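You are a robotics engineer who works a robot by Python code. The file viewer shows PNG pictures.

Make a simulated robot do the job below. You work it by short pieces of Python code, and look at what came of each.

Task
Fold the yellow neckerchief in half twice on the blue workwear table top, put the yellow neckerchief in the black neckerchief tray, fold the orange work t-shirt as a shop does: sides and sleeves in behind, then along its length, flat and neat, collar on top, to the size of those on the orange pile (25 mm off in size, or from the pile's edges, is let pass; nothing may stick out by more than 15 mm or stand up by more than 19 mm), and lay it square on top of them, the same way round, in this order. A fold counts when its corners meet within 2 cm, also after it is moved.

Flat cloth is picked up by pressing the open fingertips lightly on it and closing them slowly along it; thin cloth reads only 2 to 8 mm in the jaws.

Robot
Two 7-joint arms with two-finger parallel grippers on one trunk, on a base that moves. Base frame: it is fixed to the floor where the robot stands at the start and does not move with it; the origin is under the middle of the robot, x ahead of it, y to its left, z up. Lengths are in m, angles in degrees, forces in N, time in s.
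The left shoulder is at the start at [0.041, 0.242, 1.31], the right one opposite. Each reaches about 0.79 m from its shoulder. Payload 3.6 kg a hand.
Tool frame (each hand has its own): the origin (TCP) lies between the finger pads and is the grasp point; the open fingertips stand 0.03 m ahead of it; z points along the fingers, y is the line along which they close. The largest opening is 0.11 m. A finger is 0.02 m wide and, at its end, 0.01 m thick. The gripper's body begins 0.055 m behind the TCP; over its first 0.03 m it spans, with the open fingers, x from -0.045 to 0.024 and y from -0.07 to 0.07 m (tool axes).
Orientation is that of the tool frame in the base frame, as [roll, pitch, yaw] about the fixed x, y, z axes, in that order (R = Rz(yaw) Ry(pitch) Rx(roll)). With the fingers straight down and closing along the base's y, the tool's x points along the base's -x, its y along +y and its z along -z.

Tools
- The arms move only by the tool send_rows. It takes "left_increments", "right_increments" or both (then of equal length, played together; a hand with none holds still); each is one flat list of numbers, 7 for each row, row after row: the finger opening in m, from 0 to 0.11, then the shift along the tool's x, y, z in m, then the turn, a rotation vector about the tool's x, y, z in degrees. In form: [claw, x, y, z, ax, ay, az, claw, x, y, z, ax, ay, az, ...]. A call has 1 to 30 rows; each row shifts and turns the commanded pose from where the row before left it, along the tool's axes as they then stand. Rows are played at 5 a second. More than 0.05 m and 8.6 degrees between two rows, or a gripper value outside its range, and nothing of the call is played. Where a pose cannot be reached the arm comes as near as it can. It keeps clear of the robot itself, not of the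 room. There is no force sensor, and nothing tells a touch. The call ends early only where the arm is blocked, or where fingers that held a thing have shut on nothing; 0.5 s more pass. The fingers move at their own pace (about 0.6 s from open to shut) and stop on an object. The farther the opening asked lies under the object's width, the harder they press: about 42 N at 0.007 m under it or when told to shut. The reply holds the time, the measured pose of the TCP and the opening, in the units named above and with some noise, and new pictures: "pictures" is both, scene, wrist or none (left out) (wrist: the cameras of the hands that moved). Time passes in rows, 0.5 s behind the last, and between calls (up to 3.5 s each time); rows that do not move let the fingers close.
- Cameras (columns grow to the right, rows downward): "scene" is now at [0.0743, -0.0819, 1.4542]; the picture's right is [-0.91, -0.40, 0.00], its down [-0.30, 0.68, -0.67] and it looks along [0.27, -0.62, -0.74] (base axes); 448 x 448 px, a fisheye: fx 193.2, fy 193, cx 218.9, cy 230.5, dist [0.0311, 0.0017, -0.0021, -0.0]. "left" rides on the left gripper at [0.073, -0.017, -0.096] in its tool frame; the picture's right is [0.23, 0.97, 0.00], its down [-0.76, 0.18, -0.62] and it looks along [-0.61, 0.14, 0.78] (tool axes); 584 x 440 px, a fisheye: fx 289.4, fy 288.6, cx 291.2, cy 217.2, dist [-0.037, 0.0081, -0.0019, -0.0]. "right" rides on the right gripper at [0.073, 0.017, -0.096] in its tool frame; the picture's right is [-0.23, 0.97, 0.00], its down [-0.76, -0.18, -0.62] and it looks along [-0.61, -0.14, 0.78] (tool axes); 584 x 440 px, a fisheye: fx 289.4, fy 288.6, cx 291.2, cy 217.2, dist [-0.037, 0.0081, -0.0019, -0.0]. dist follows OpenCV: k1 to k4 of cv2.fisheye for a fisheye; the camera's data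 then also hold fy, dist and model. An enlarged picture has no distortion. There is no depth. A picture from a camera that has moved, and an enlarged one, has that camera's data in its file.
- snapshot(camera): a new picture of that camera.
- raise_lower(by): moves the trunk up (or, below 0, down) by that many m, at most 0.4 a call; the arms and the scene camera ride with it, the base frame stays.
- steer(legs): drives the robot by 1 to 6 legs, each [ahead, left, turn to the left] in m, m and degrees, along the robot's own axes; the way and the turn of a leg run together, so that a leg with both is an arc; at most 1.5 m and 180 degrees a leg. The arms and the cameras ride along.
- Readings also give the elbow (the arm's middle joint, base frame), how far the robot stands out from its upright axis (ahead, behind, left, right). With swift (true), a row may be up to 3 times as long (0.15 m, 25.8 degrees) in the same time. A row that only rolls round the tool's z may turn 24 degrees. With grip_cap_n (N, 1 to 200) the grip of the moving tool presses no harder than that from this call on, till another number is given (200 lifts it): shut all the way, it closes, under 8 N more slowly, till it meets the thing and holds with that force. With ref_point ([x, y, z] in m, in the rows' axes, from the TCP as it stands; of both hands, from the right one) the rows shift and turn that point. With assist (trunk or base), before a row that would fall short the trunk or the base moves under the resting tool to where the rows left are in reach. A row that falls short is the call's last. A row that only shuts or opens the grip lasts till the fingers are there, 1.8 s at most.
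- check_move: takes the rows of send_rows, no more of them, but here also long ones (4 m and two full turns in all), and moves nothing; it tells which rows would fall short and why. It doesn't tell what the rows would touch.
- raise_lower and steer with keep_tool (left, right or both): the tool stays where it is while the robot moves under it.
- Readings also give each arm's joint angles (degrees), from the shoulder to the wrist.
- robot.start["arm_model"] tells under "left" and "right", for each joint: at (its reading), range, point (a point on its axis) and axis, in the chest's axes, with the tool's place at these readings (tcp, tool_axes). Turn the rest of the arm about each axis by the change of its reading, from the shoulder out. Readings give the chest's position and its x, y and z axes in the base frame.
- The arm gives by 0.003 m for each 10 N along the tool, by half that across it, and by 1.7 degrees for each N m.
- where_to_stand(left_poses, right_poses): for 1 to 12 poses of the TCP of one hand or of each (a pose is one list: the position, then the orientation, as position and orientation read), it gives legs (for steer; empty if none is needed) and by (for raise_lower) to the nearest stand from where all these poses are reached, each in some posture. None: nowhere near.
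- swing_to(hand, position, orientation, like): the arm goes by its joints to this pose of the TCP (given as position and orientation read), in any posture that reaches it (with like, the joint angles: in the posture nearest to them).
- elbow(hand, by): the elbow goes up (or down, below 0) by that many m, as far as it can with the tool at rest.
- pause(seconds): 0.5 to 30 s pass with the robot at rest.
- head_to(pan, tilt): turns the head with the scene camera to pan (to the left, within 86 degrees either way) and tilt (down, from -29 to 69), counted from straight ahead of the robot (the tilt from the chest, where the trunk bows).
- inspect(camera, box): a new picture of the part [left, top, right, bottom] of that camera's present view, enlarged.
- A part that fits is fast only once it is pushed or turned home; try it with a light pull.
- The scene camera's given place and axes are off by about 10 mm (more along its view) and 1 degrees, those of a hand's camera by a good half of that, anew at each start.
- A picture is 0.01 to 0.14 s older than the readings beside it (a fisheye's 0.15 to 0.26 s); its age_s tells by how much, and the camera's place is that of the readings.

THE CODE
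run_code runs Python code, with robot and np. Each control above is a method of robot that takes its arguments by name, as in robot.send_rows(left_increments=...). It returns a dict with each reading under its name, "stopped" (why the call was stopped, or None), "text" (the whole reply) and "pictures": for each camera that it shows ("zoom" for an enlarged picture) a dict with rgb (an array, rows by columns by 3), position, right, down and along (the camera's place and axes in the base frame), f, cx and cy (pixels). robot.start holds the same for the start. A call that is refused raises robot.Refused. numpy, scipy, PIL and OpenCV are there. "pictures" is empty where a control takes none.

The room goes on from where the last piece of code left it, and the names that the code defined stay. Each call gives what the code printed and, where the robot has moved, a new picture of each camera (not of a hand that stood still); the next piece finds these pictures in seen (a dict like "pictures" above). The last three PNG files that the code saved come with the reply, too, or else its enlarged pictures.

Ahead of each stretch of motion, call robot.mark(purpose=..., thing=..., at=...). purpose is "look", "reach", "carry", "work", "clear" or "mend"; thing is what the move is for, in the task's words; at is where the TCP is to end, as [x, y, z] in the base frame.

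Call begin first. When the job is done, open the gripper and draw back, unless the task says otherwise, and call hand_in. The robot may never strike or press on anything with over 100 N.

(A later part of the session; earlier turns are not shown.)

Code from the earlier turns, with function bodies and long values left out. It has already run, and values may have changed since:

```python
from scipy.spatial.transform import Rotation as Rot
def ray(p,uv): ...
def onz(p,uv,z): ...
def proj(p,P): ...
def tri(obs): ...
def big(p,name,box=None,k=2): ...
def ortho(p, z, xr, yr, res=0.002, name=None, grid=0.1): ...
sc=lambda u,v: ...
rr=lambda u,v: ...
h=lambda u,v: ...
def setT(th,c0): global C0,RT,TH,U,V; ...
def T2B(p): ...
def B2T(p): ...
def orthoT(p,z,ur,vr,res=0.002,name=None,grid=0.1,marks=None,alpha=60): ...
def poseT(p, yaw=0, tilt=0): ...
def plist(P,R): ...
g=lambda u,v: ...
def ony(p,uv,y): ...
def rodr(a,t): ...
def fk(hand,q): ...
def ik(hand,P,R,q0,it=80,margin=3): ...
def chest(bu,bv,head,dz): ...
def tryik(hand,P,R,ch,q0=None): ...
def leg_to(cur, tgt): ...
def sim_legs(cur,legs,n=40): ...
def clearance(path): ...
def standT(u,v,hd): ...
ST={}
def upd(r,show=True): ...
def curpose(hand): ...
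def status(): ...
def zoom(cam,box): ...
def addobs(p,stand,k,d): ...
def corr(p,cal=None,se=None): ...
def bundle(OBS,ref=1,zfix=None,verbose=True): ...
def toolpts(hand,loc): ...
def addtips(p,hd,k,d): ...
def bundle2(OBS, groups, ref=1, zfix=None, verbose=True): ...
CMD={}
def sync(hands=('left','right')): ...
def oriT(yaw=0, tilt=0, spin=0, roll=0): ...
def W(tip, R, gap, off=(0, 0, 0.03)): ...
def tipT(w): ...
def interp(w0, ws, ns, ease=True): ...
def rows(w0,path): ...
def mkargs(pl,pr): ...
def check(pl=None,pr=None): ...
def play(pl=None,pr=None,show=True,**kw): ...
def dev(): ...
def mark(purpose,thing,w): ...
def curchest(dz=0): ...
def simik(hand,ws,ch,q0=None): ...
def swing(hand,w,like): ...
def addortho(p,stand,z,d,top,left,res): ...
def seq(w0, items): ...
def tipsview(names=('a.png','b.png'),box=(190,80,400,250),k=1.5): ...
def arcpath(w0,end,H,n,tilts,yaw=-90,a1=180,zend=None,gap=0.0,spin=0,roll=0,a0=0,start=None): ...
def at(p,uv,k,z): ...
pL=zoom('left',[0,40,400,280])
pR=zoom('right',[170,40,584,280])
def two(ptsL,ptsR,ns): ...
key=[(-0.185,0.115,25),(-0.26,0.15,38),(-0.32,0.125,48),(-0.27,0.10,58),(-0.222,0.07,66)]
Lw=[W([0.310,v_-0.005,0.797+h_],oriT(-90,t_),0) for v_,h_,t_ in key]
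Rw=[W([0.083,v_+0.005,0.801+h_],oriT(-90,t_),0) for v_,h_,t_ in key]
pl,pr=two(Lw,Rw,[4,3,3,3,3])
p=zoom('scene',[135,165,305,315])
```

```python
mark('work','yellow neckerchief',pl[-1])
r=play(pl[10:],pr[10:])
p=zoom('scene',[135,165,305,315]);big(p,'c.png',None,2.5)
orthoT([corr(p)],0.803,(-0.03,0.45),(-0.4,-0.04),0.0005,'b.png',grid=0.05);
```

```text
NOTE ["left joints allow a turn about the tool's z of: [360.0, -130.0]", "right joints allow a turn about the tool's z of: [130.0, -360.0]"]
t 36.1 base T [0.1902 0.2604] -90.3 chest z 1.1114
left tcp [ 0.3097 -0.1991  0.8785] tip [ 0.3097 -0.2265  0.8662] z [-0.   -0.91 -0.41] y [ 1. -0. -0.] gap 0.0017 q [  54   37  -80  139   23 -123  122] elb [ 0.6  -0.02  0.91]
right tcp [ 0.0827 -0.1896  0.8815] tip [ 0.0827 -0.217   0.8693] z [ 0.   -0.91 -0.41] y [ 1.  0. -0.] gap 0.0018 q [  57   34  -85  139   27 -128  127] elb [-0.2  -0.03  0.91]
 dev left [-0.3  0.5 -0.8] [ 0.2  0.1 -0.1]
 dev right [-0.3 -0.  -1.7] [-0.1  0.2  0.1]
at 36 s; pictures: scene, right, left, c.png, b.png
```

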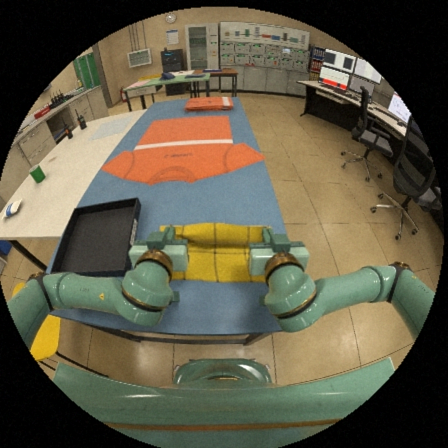

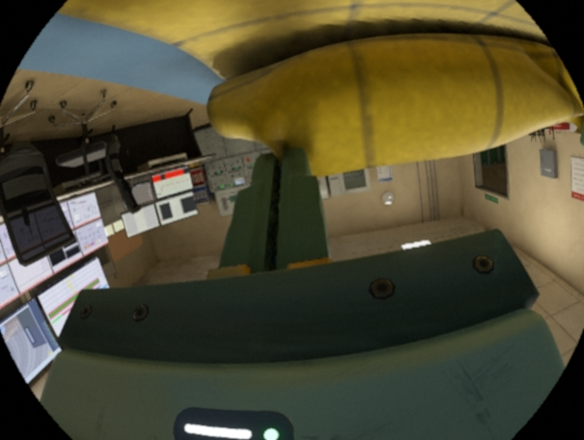

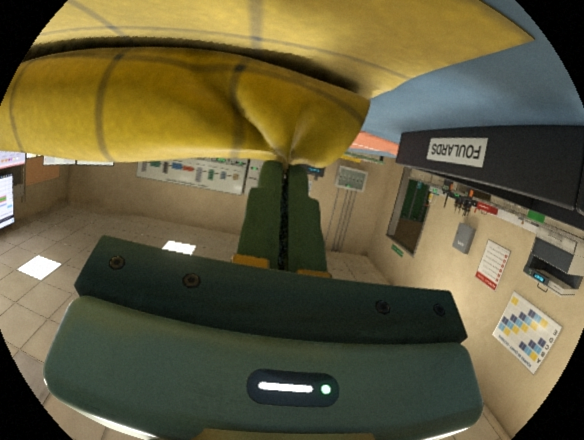

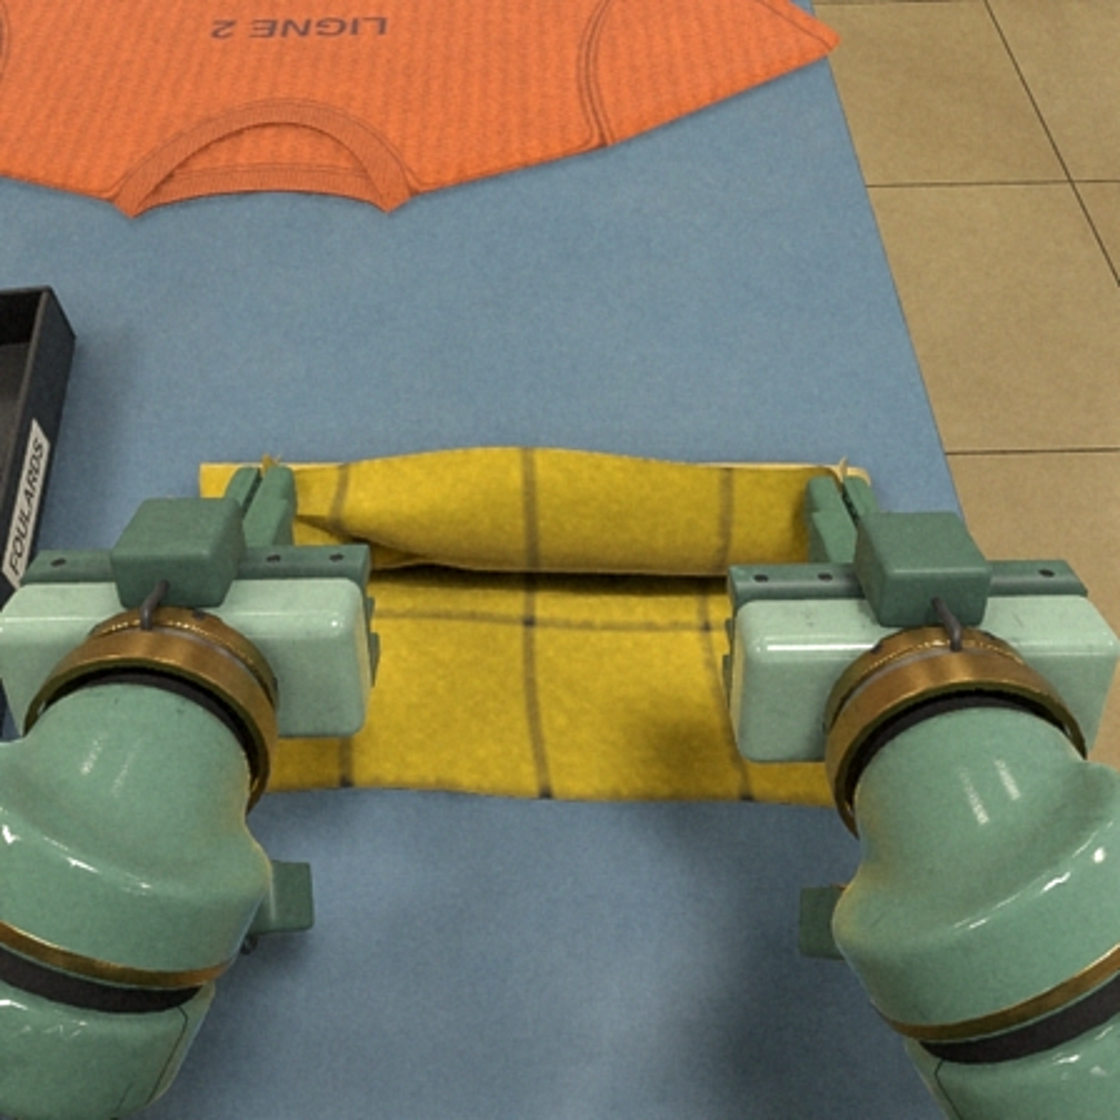

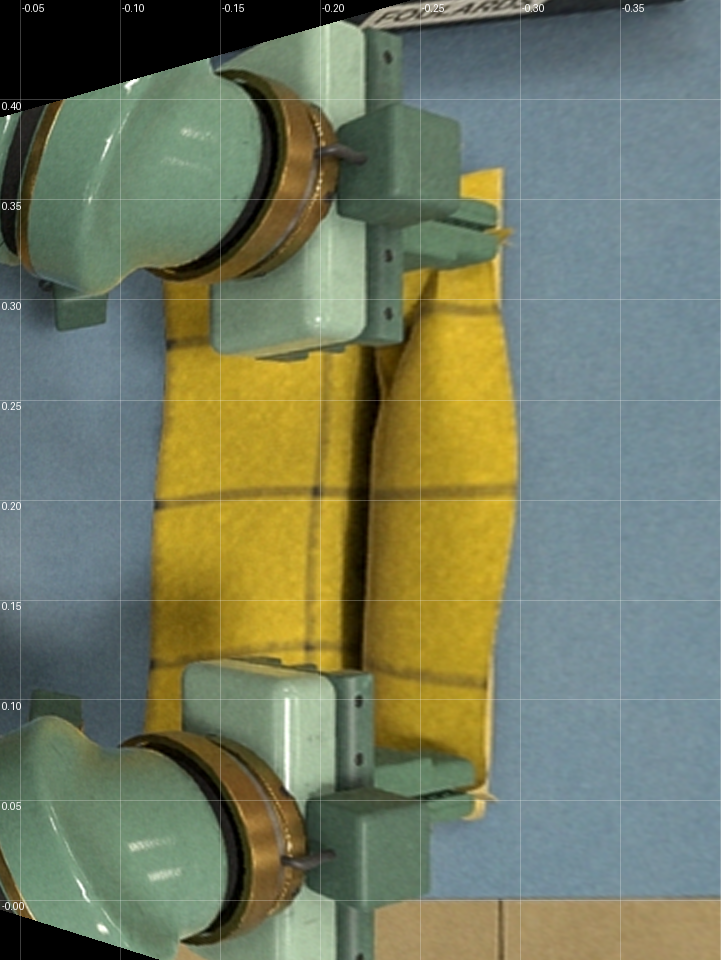

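```python
pl,pr=two([W([0.311,-0.203,0.857],oriT(-90,64),0)],[W([0.083,-0.180,0.861],oriT(-90,64),0)],[4]);check(pl,pr)
simik('left',pl[-1:],curchest());simik('right',pr[-1:],curchest());
```

```text
left_increments 4 max step 0.0075 0.6
right_increments 4 max step 0.0112 0.6
every row is in reach
left [ 0.311 -0.203  0.857] [  47   36  -78  141   21 -125  120] 0.003 [ 0.59 -0.    0.89]
right [ 0.083 -0.18   0.861] [  49   31  -84  141   24 -134  126] 0.0098 [-0.19 -0.01  0.88]
at 36 s; pictures: scene
```

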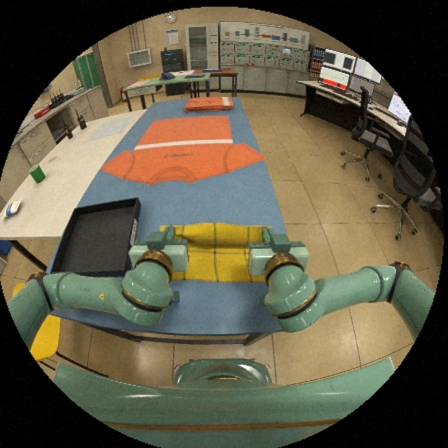

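```python
mark('work','yellow neckerchief',pl[-1])
r=play(pl,pr)
p=zoom('scene',[135,165,305,315]);big(p,'c.png',None,2.5)
orthoT([corr(p)],0.803,(-0.03,0.45),(-0.4,-0.04),0.0005,'b.png',grid=0.05);
```

```text
NOTE ["left joints allow a turn about the tool's z of: [360.0, -130.0]", "right joints allow a turn about the tool's z of: [10.0, -360.0]"]
t 37.6 base T [0.1902 0.2604] -90.3 chest z 1.1109
left tcp [ 0.3101 -0.1761  0.8688] tip [ 0.3101 -0.2031  0.8556] z [ 0.   -0.9  -0.44] y [1. 0. 0.] gap 0.0017 q [  50   36  -81  142   23 -127  123] elb [ 0.59 -0.01  0.89]
right tcp [ 0.083  -0.153   0.8724] tip [ 0.0831 -0.18    0.8593] z [ 0.   -0.9  -0.44] y [1. 0. 0.] gap 0.0018 q [  52   33  -86  143   26 -136  129] elb [-0.2  -0.01  0.89]
 dev left [-0.9 -0.1 -1.4] [-0.  -0.2  0. ]
 dev right [ 0.1  0.  -1.7] [-0.1 -0.   0.1]
at 38 s; pictures: scene, right, left, c.png, b.png
```

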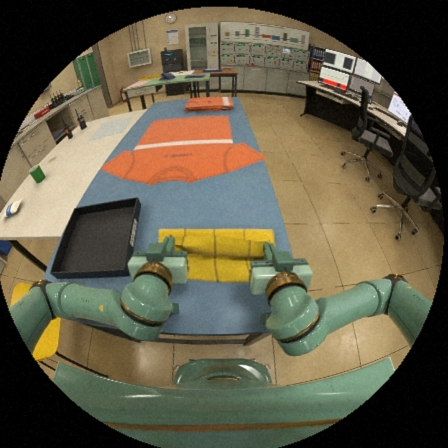

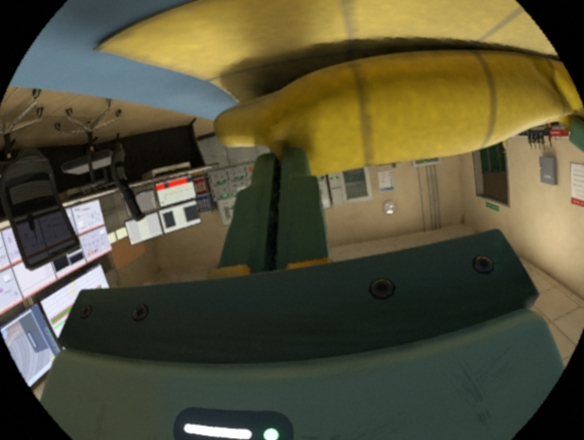

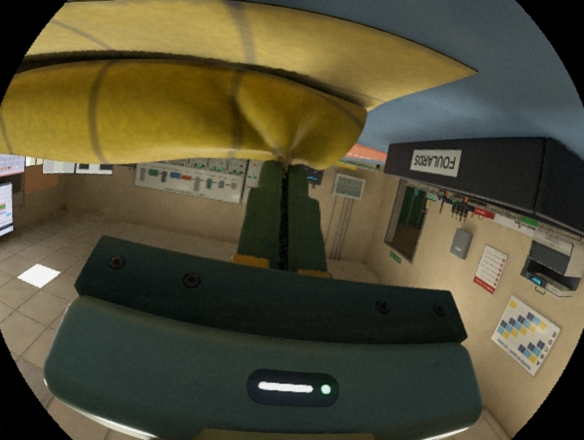

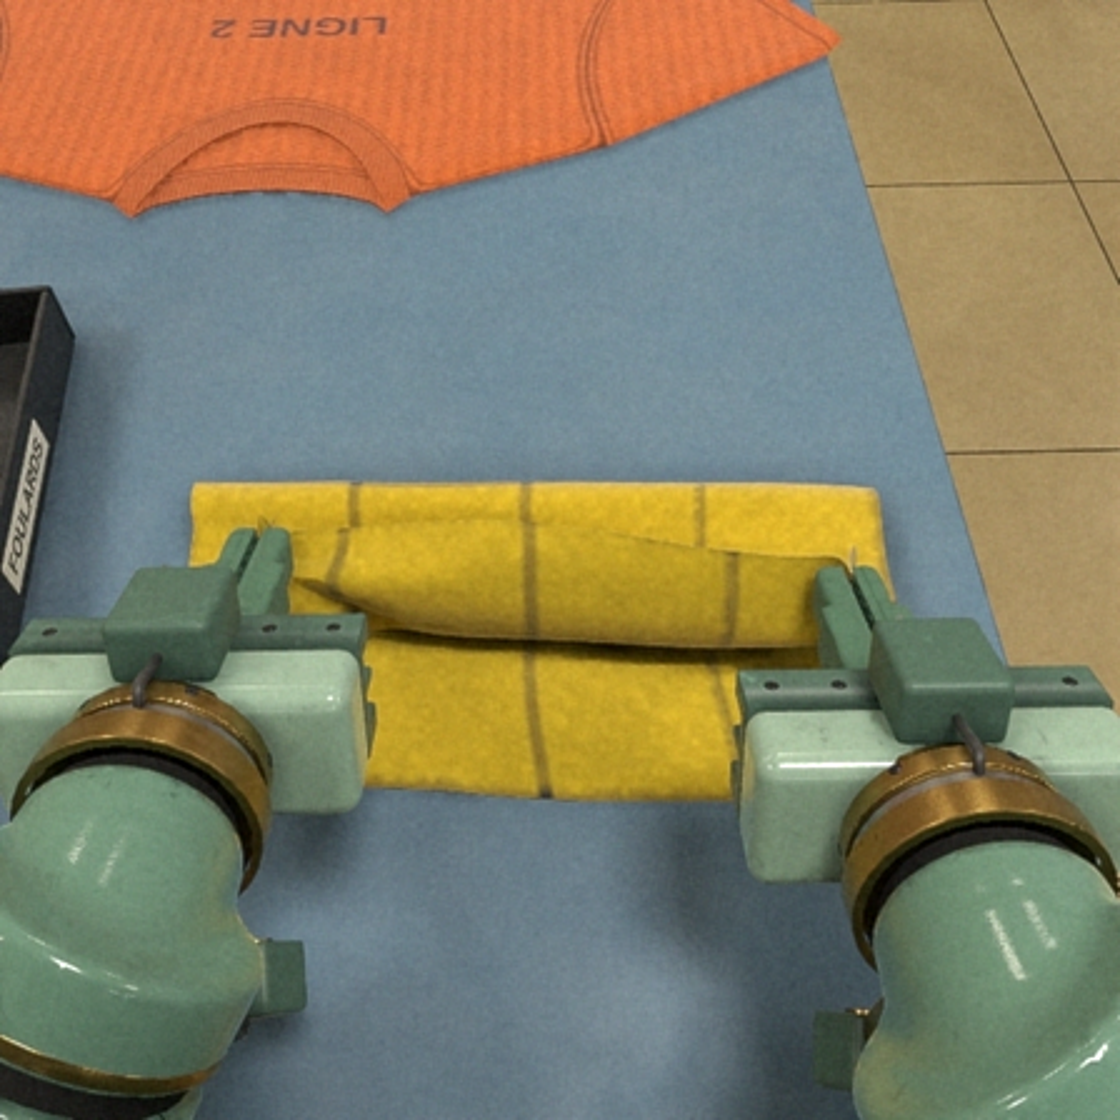

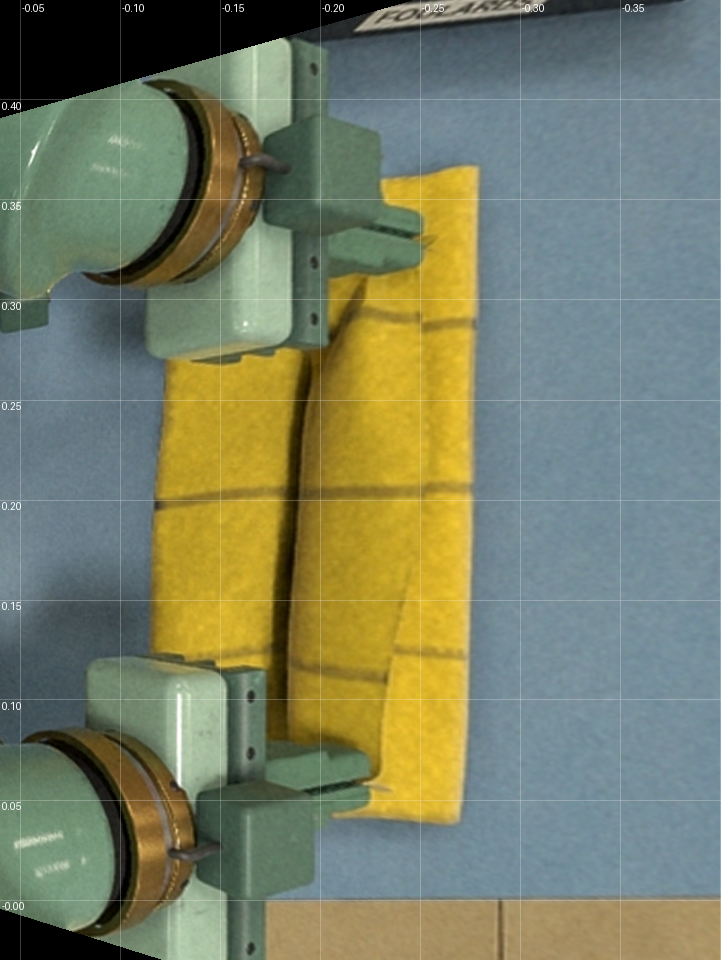

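```python
mark('work','yellow neckerchief',CMD['left'])
r=upd(robot.raise_lower(by=0.08,keep_tool='both'));dev();sync()
b=ST['robot x, y, heading'];print('chest rel',Rot.from_euler('z',-b[2],degrees=True).apply(np.array(ST['chest position'])-[b[0],b[1],0]),ST['chest axes'])
pl,pr=two([W([0.311,-0.183,0.839],oriT(-90,60),0)],[W([0.083,-0.163,0.844],oriT(-90,60),0)],[3]);check(pl,pr)
simik('left',pl[-1:],curchest());simik('right',pr[-1:],curchest());print('camera',B2T(pl[-1][0]+pl[-1][1]@[0.073,-0.017,-0.096]))
```

```text
t 39.5 base T [0.1902 0.2604] -90.3 chest z 1.191
left tcp [ 0.3101 -0.1753  0.8685] tip [ 0.3101 -0.2023  0.8553] z [-0.   -0.9  -0.44] y [ 1. -0.  0.] gap 0.0017 q [  49   37  -93  126   11 -109  128] elb [0.6  0.01 0.99]
right tcp [ 0.0837 -0.1529  0.8719] tip [ 0.0838 -0.1798  0.8588] z [ 0.   -0.9  -0.44] y [ 1.  0. -0.] gap 0.0018 q [  53   34  -99  128   15 -117  135] elb [-0.2   0.    0.99]
 dev left [-0.9  0.7 -1.7] [-0.  -0.2 -0.2]
 dev right [ 0.8  0.2 -2.2] [-0.1  0.1  0.1]
chest rel [0.0549 0.0015 1.191 ] [[-0.426, -0.8932, -0.1437], [0.9026, -0.4305, 0.0], [-0.0619, -0.1297, 0.9896]]
left_increments 3 max step 0.0095 1.6
right_increments 3 max step 0.0083 1.7
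every row is in reach
left [ 0.311 -0.183  0.839] [  47   38  -93  127   13 -110  128] 0.0 [0.6  0.02 0.98]
right [ 0.083 -0.163  0.844] [  51   34  -99  128   17 -118  135] 0.0 [-0.2   0.01  0.98]
camera [ 0.294  -0.0374  0.8388]
at 39 s; pictures: scene
```

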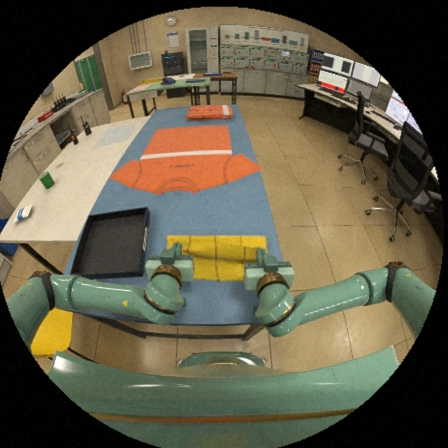

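```python
mark('work','yellow neckerchief',pl[-1])
r=play(pl,pr)
p=zoom('scene',[145,200,295,310]);big(p,'c.png',None,2.5)
orthoT([corr(p)],0.803,(-0.03,0.45),(-0.4,-0.04),0.0005,'b.png',grid=0.05);
```

```text
NOTE ["left joints allow a turn about the tool's z of: [360.0, -130.0]", "right joints allow a turn about the tool's z of: [130.0, -360.0]"]
t 40.4 base T [0.1902 0.2604] -90.3 chest z 1.1909
left tcp [ 0.3104 -0.1571  0.8544] tip [ 0.3104 -0.1832  0.8395] z [-0.   -0.87 -0.5 ] y [ 1.    0.   -0.01] gap 0.0017 q [  46   38  -92  127   12 -110  128] elb [0.6  0.02 0.98]
right tcp [ 0.0827 -0.1373  0.859 ] tip [ 0.0826 -0.1633  0.8442] z [-0.   -0.87 -0.49] y [ 1.   -0.   -0.01] gap 0.0018 q [  50   34  -98  128   17 -118  134] elb [-0.2   0.01  0.98]
 dev left [-0.6 -0.2  0.5] [-0.3  0.3  0.1]
 dev right [-0.4 -0.3  0.2] [-0.4  0.3 -0. ]
at 40 s; pictures: scene, right, left, c.png, b.png
```

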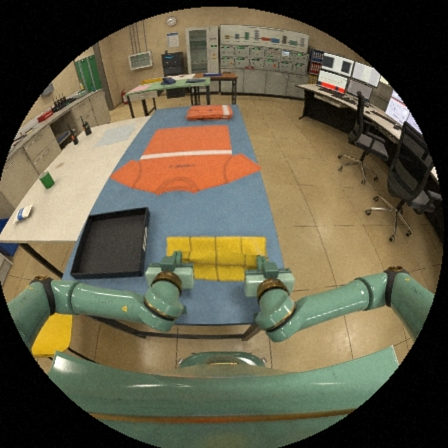

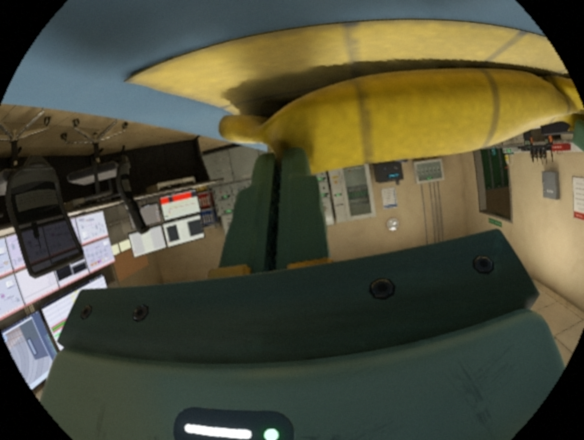

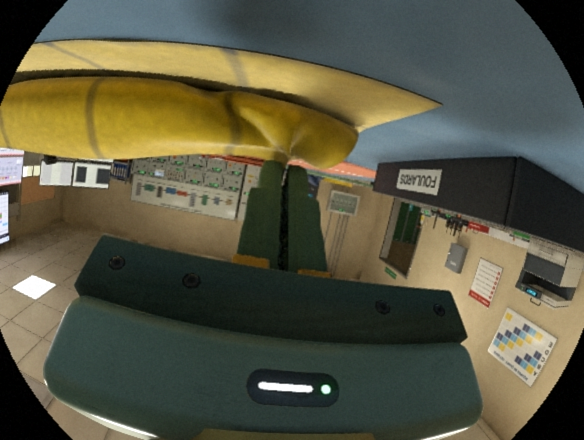

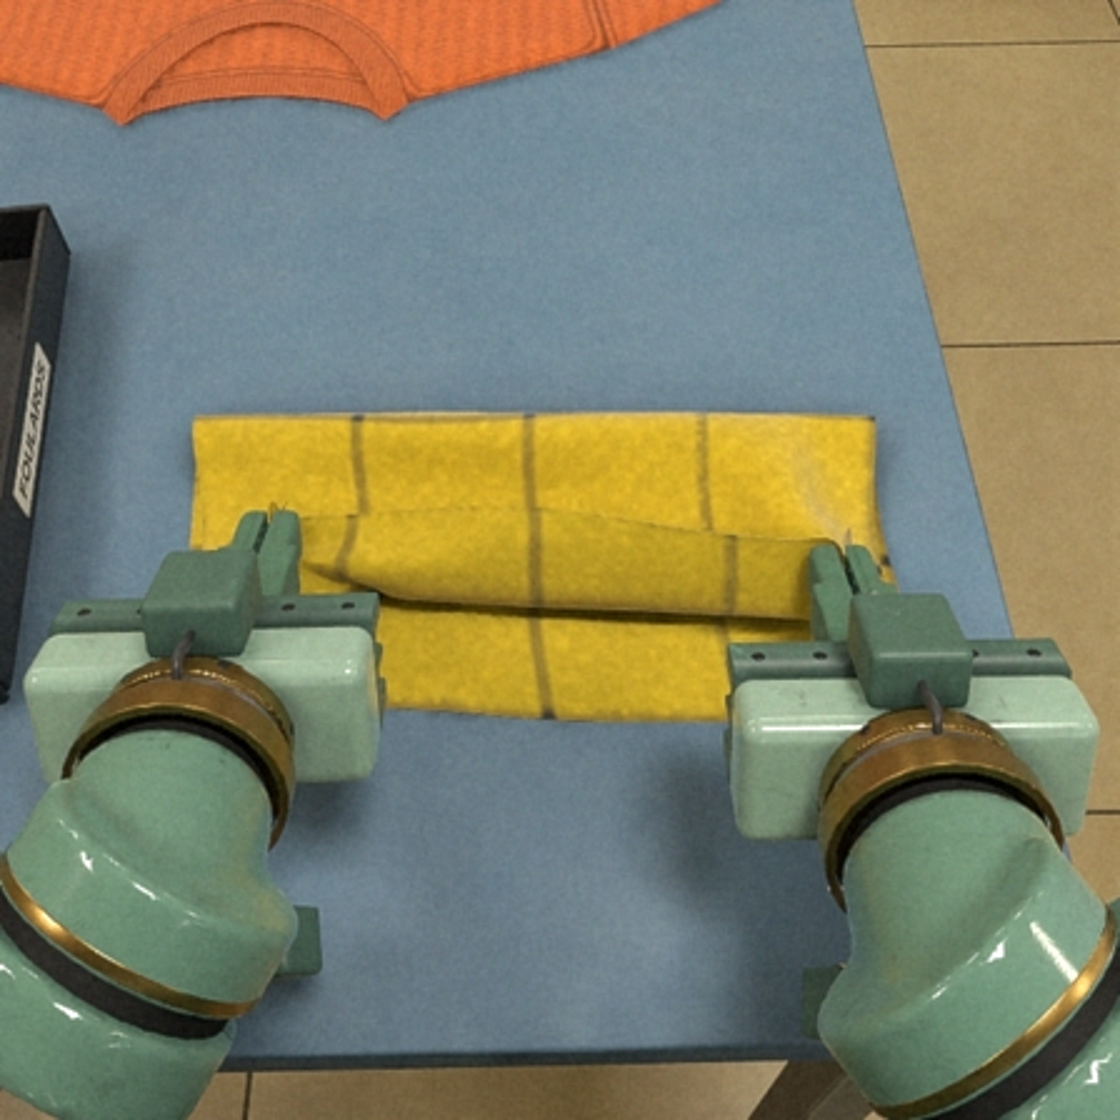

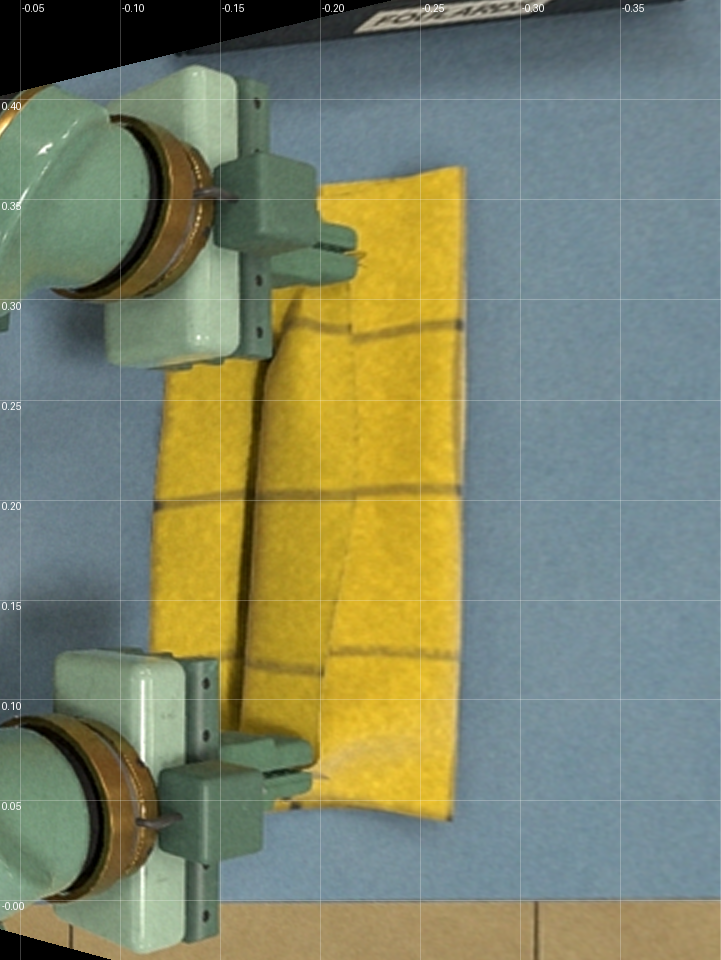

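```python
def rel(hd,items): return seq(CMD[hd],items)
it=[((0,0.002,0),0.016),((0,0.006,0.001),0.03),((0,0.018,0.008),0.035),((0,0.028,0.025),0.035),((0,0.03,0.05),0.035)]
pl=rel('left',it);pr=rel('right',it);check(pl,pr)
mark('clear','yellow neckerchief',pl[-1])
r=play(pl,pr)
p=zoom('scene',[145,200,295,310]);big(p,'c.png',None,2.5)
```

```text
left_increments 5 max step 0.0251 0.0
right_increments 5 max step 0.0251 0.0
right hand would fall short: row 5 (row 5: the arm would meet the robot's body; short by 0.025 m and 0.0 degrees; the last pose is in reach with the trunk moved by 0.05 m; with assist the robot looks for a place from which the rows are in reach)
NOTE ["right hand out of reach, approached as far as the arm can: row 5 (row 5: the arm would meet the robot's body; short by 0.025 m and 0.0 degrees)", "left joints allow a turn about the tool's z of: [360.0, -120.0]", "right joints allow a turn about the tool's z of: [10.0, -360.0]"]
t 41.9 base T [0.1902 0.2604] -90.3 chest z 1.1906
left tcp [ 0.3109 -0.1277  0.9049] tip [ 0.3108 -0.1537  0.8899] z [-0.   -0.87 -0.5 ] y [ 1.    0.   -0.01] gap 0.0349 q [  43   38  -87  139   19 -124  127] elb [0.6  0.03 0.97]
right tcp [ 0.0823 -0.1102  0.8845] tip [ 0.0823 -0.1361  0.8694] z [-0.   -0.86 -0.5 ] y [ 1.  0. -0.] gap 0.0349 q [  47   34  -96  136   20 -127  134] elb [-0.2   0.02  0.97]
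 dev left [-0.2 -0.7  0.9] [-0.1  0.4  0.2]
 dev right [ -0.7  -3.1 -24.6] [0.2 0.2 0.1]
at 42 s; pictures: scene, right, left, c.png
```

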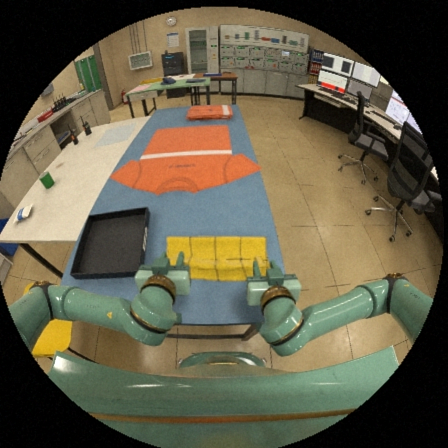

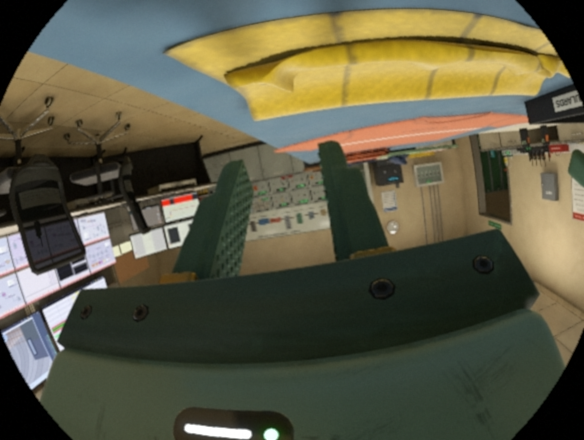

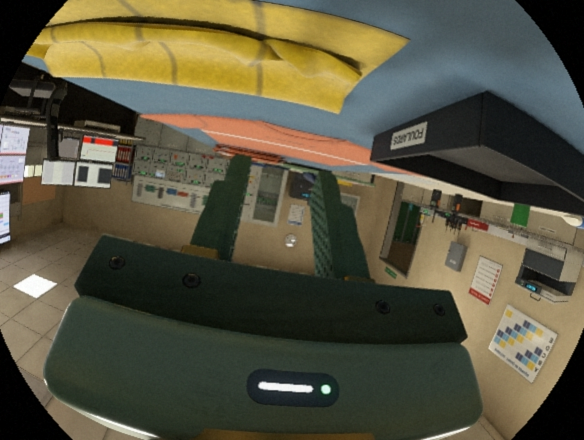

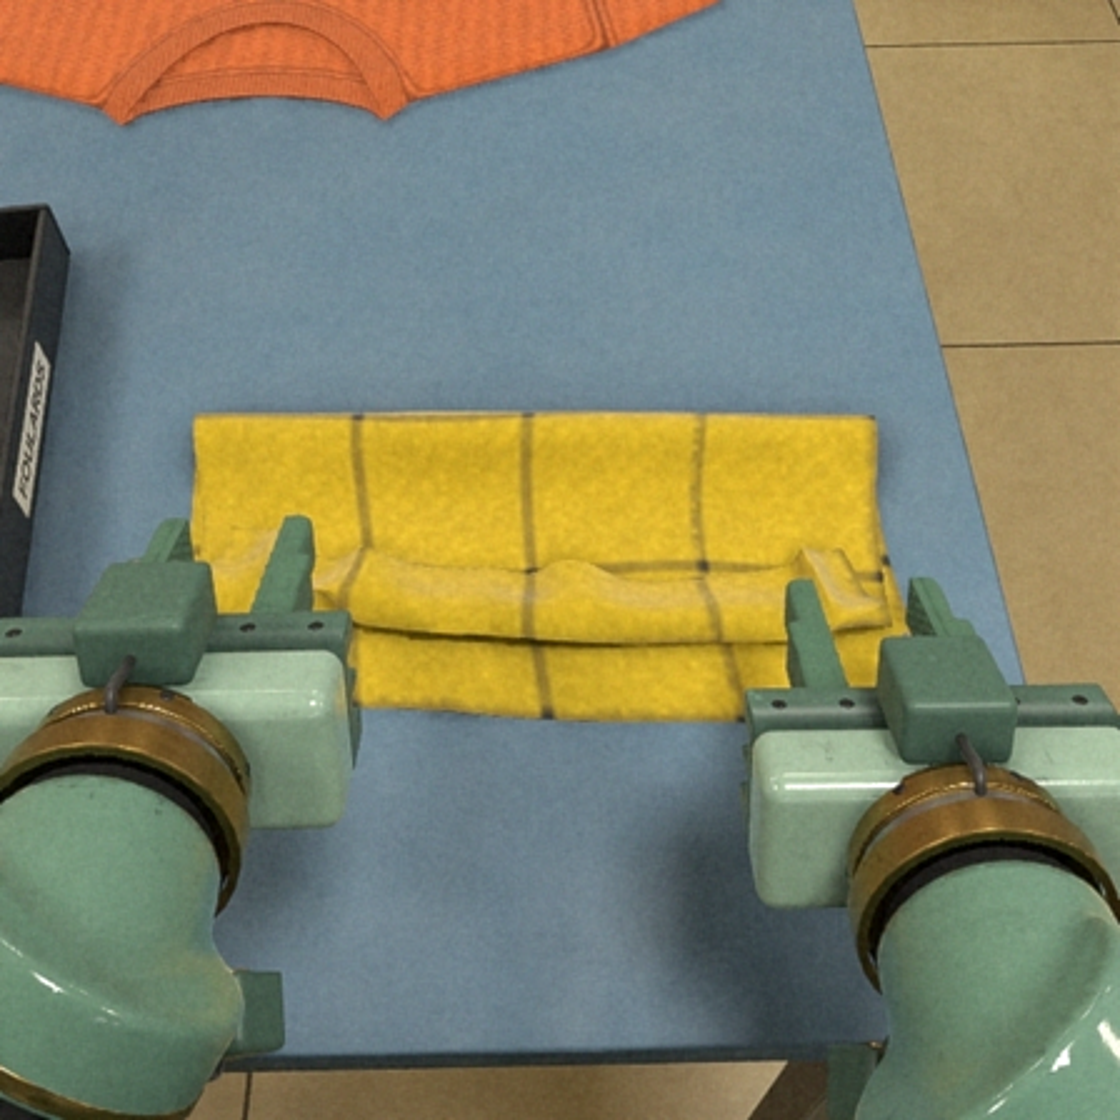

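```python
sync()
pL=zoom('left',[20,0,420,130]);pR=zoom('right',[150,0,570,140])
big(pL,'a.png',None,2.5);big(pR,'b.png',None,2.5)
p=zoom('scene',[160,230,280,290]);orthoT([corr(p)],0.803,(-0.0,0.40),(-0.32,-0.08),0.0004,'c.png',grid=0.05);
```

```text
at 42 s; pictures: a.png, b.png, c.png
```

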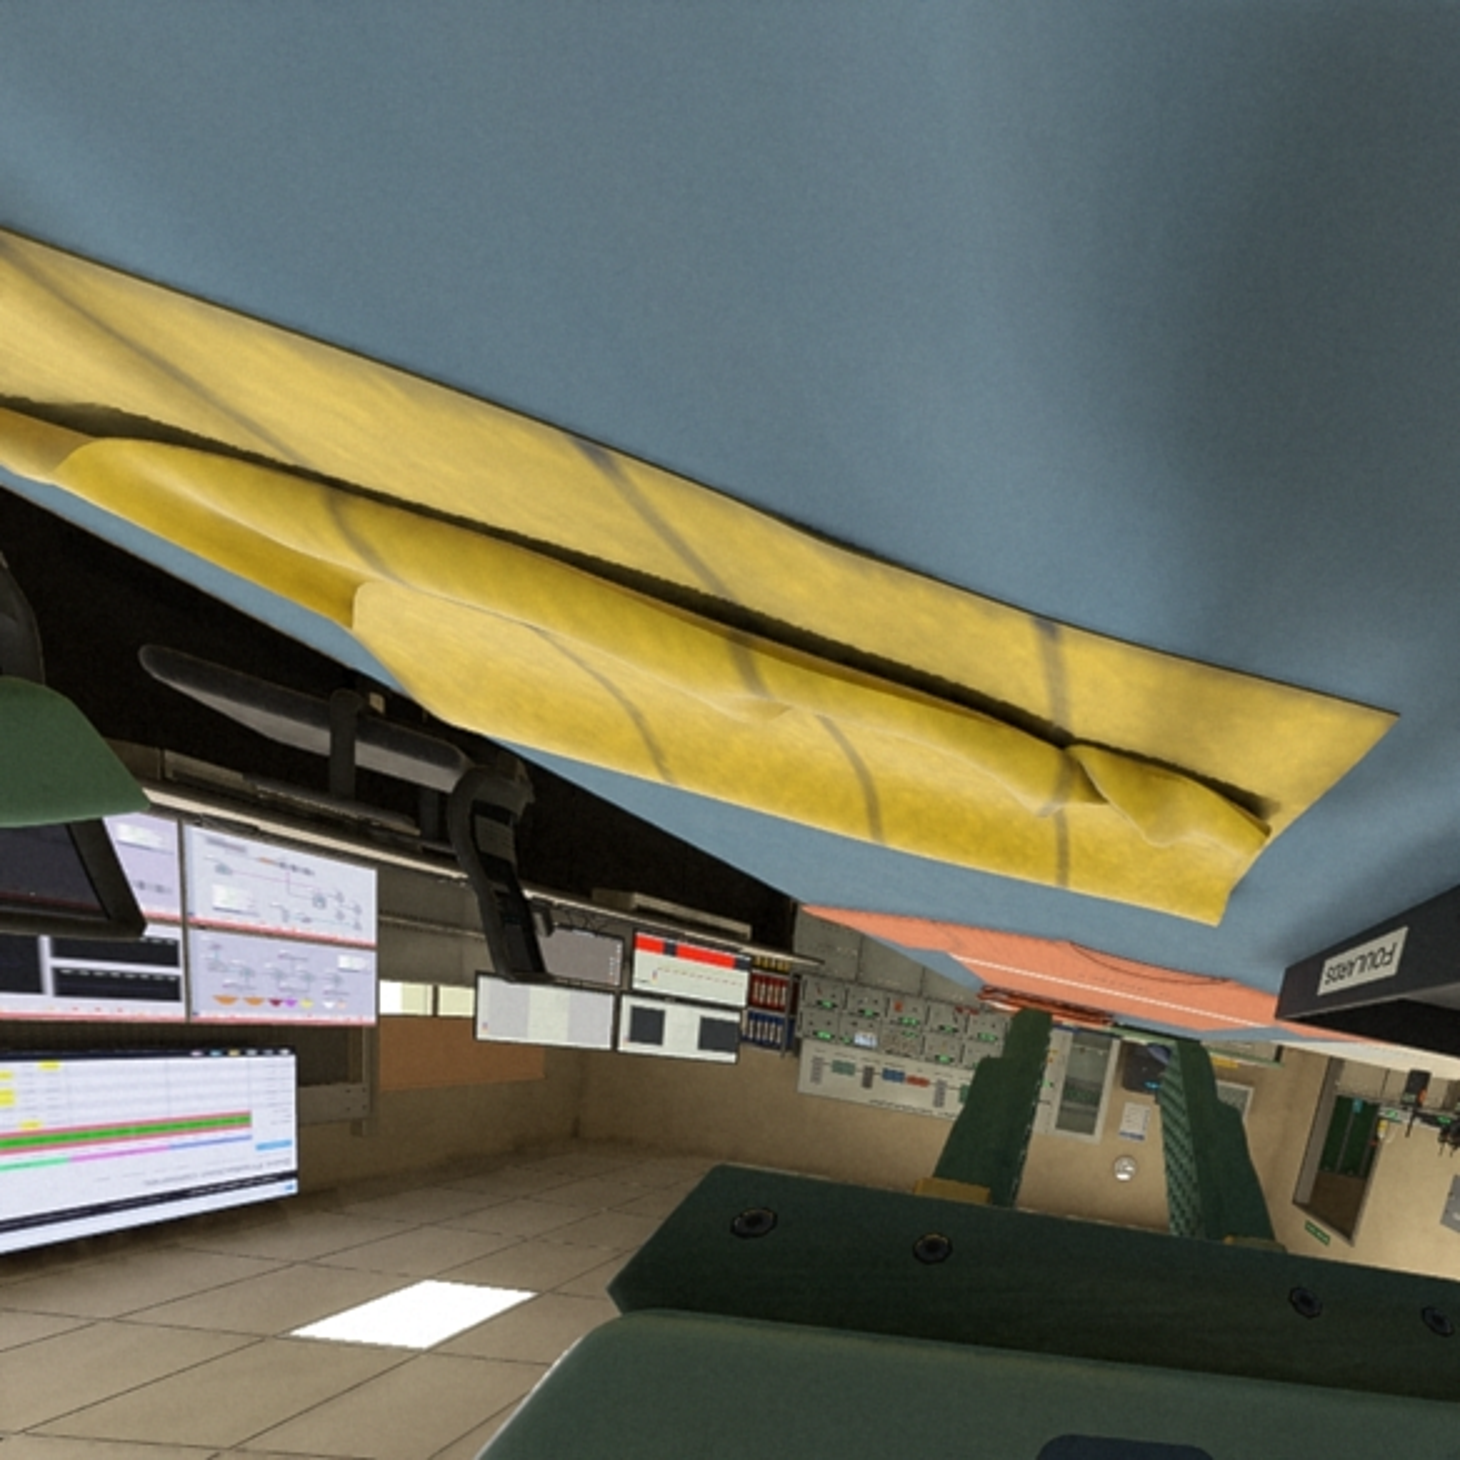

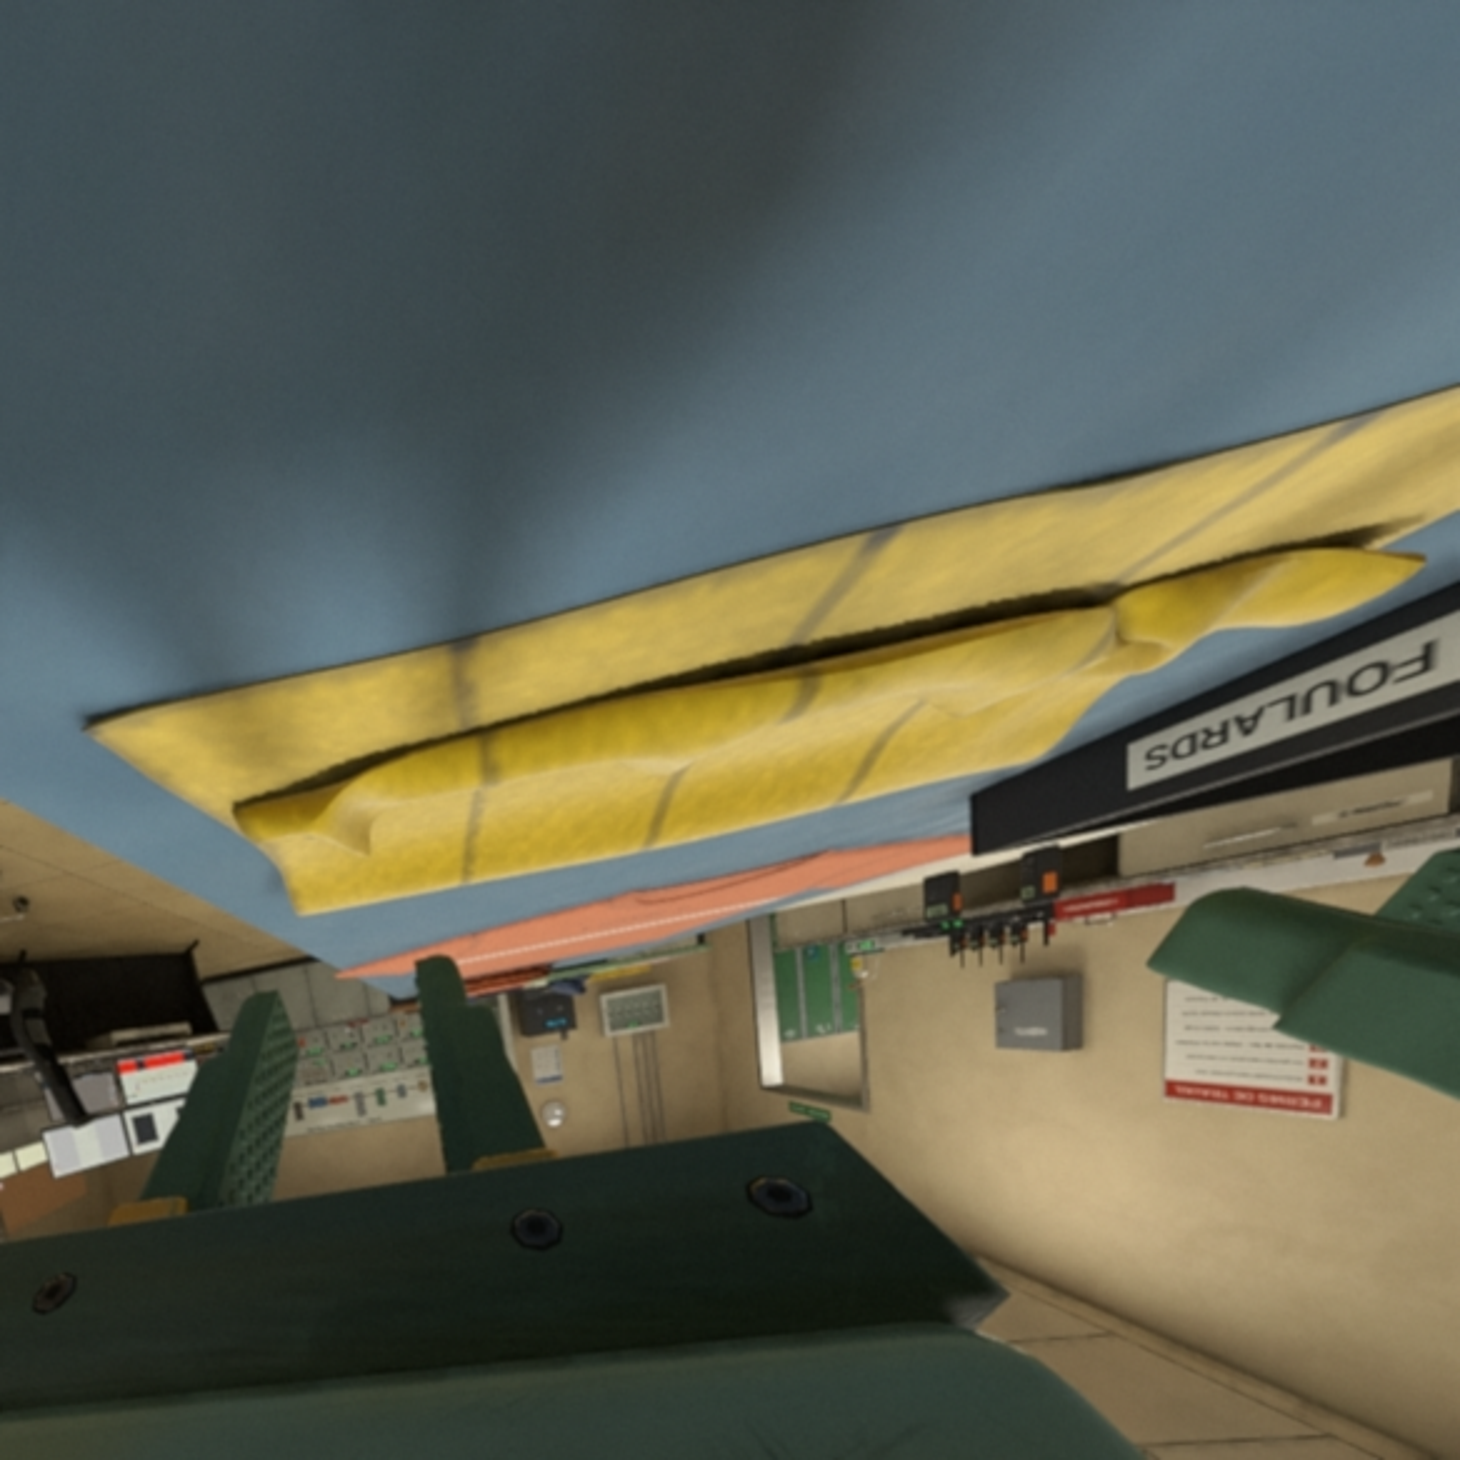

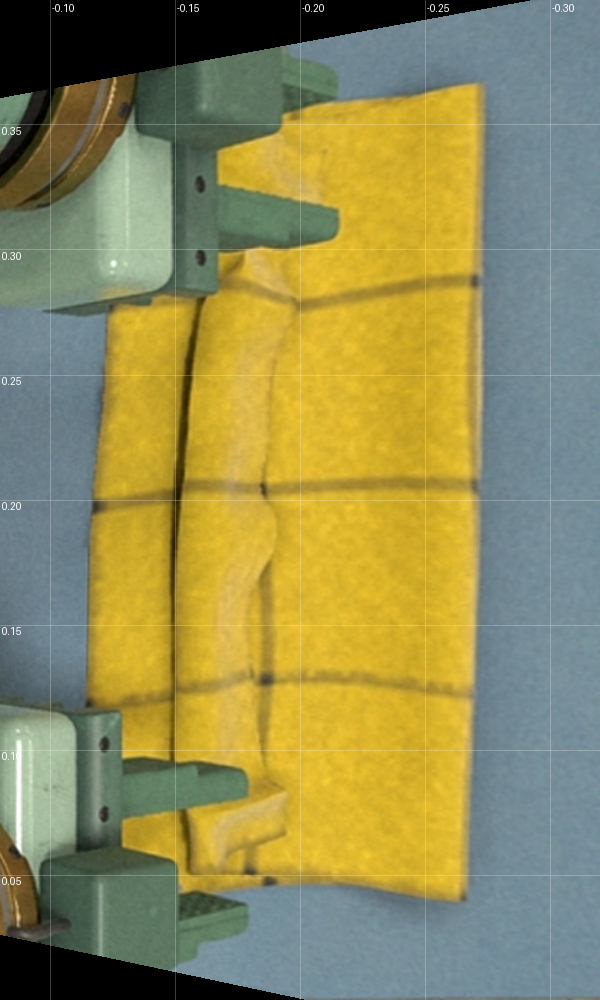

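```python
def go(pl=None,pr=None,purpose=None,thing=None,**kw):
    a=mkargs(pl,pr);t=robot.check_move(**a)['text']
    for k,v in a.items():
        m=np.array(v).reshape(-1,7)
        if np.linalg.norm(m[:,1:4],axis=1).max()>0.05 or np.linalg.norm(m[:,4:],axis=1).max()>8.6: print('too fast',k,np.linalg.norm(m[:,1:4],axis=1).max(),np.linalg.norm(m[:,4:],axis=1).max());return None
    if t.strip()!='every row is in reach': print('NOT PLAYED:',t);return None
    if purpose: mark(purpose,thing,(pl or pr)[-1])
    return play(pl,pr,**kw)
R0=oriT(-90,0)
Lw=[W([0.297,-0.215,0.85],oriT(-90,15),0.09),W([0.295,-0.222,0.815],R0,0.09),W([0.295,-0.222,0.7985],R0,0.09)]
Rw=[W([0.108,-0.210,0.85],oriT(-90,15),0.09),W([0.112,-0.218,0.819],R0,0.09),W([0.112,-0.218,0.8025],R0,0.09)]
pl,pr=two(Lw,Rw,[6,3,3])
r=go(pl,pr,'mend','yellow neckerchief')
if r: tipsview(box=(110,0,480,260));
```

```text
NOTE ["left joints allow a turn about the tool's z of: [270.0, -70.0]", "right joints allow a turn about the tool's z of: [70.0, -270.0]"]
t 44.8 base T [0.1902 0.2604] -90.3 chest z 1.1913
left tcp [ 0.2954 -0.2216  0.8292] tip [ 0.2954 -0.2216  0.7992] z [ 0. -0. -1.] y [ 1. -0.  0.] gap 0.0896 q [  56   23  -63   92   93 -121   99] elb [ 0.53 -0.05  1.  ]
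right tcp [ 0.1119 -0.2182  0.8332] tip [ 0.1119 -0.2183  0.8032] z [-0.   -0.01 -1.  ] y [ 1. -0. -0.] gap 0.0896 q [  61   19  -69   90   94 -118  101] elb [-0.13 -0.06  1.01]
 dev left [0.4 0.4 0.7] [ 0.  -0.1 -0. ]
 dev right [-0.1 -0.3  0.7] [-0.3  0.  -0.1]
at 45 s; pictures: scene, right, left, a.png, b.png
```

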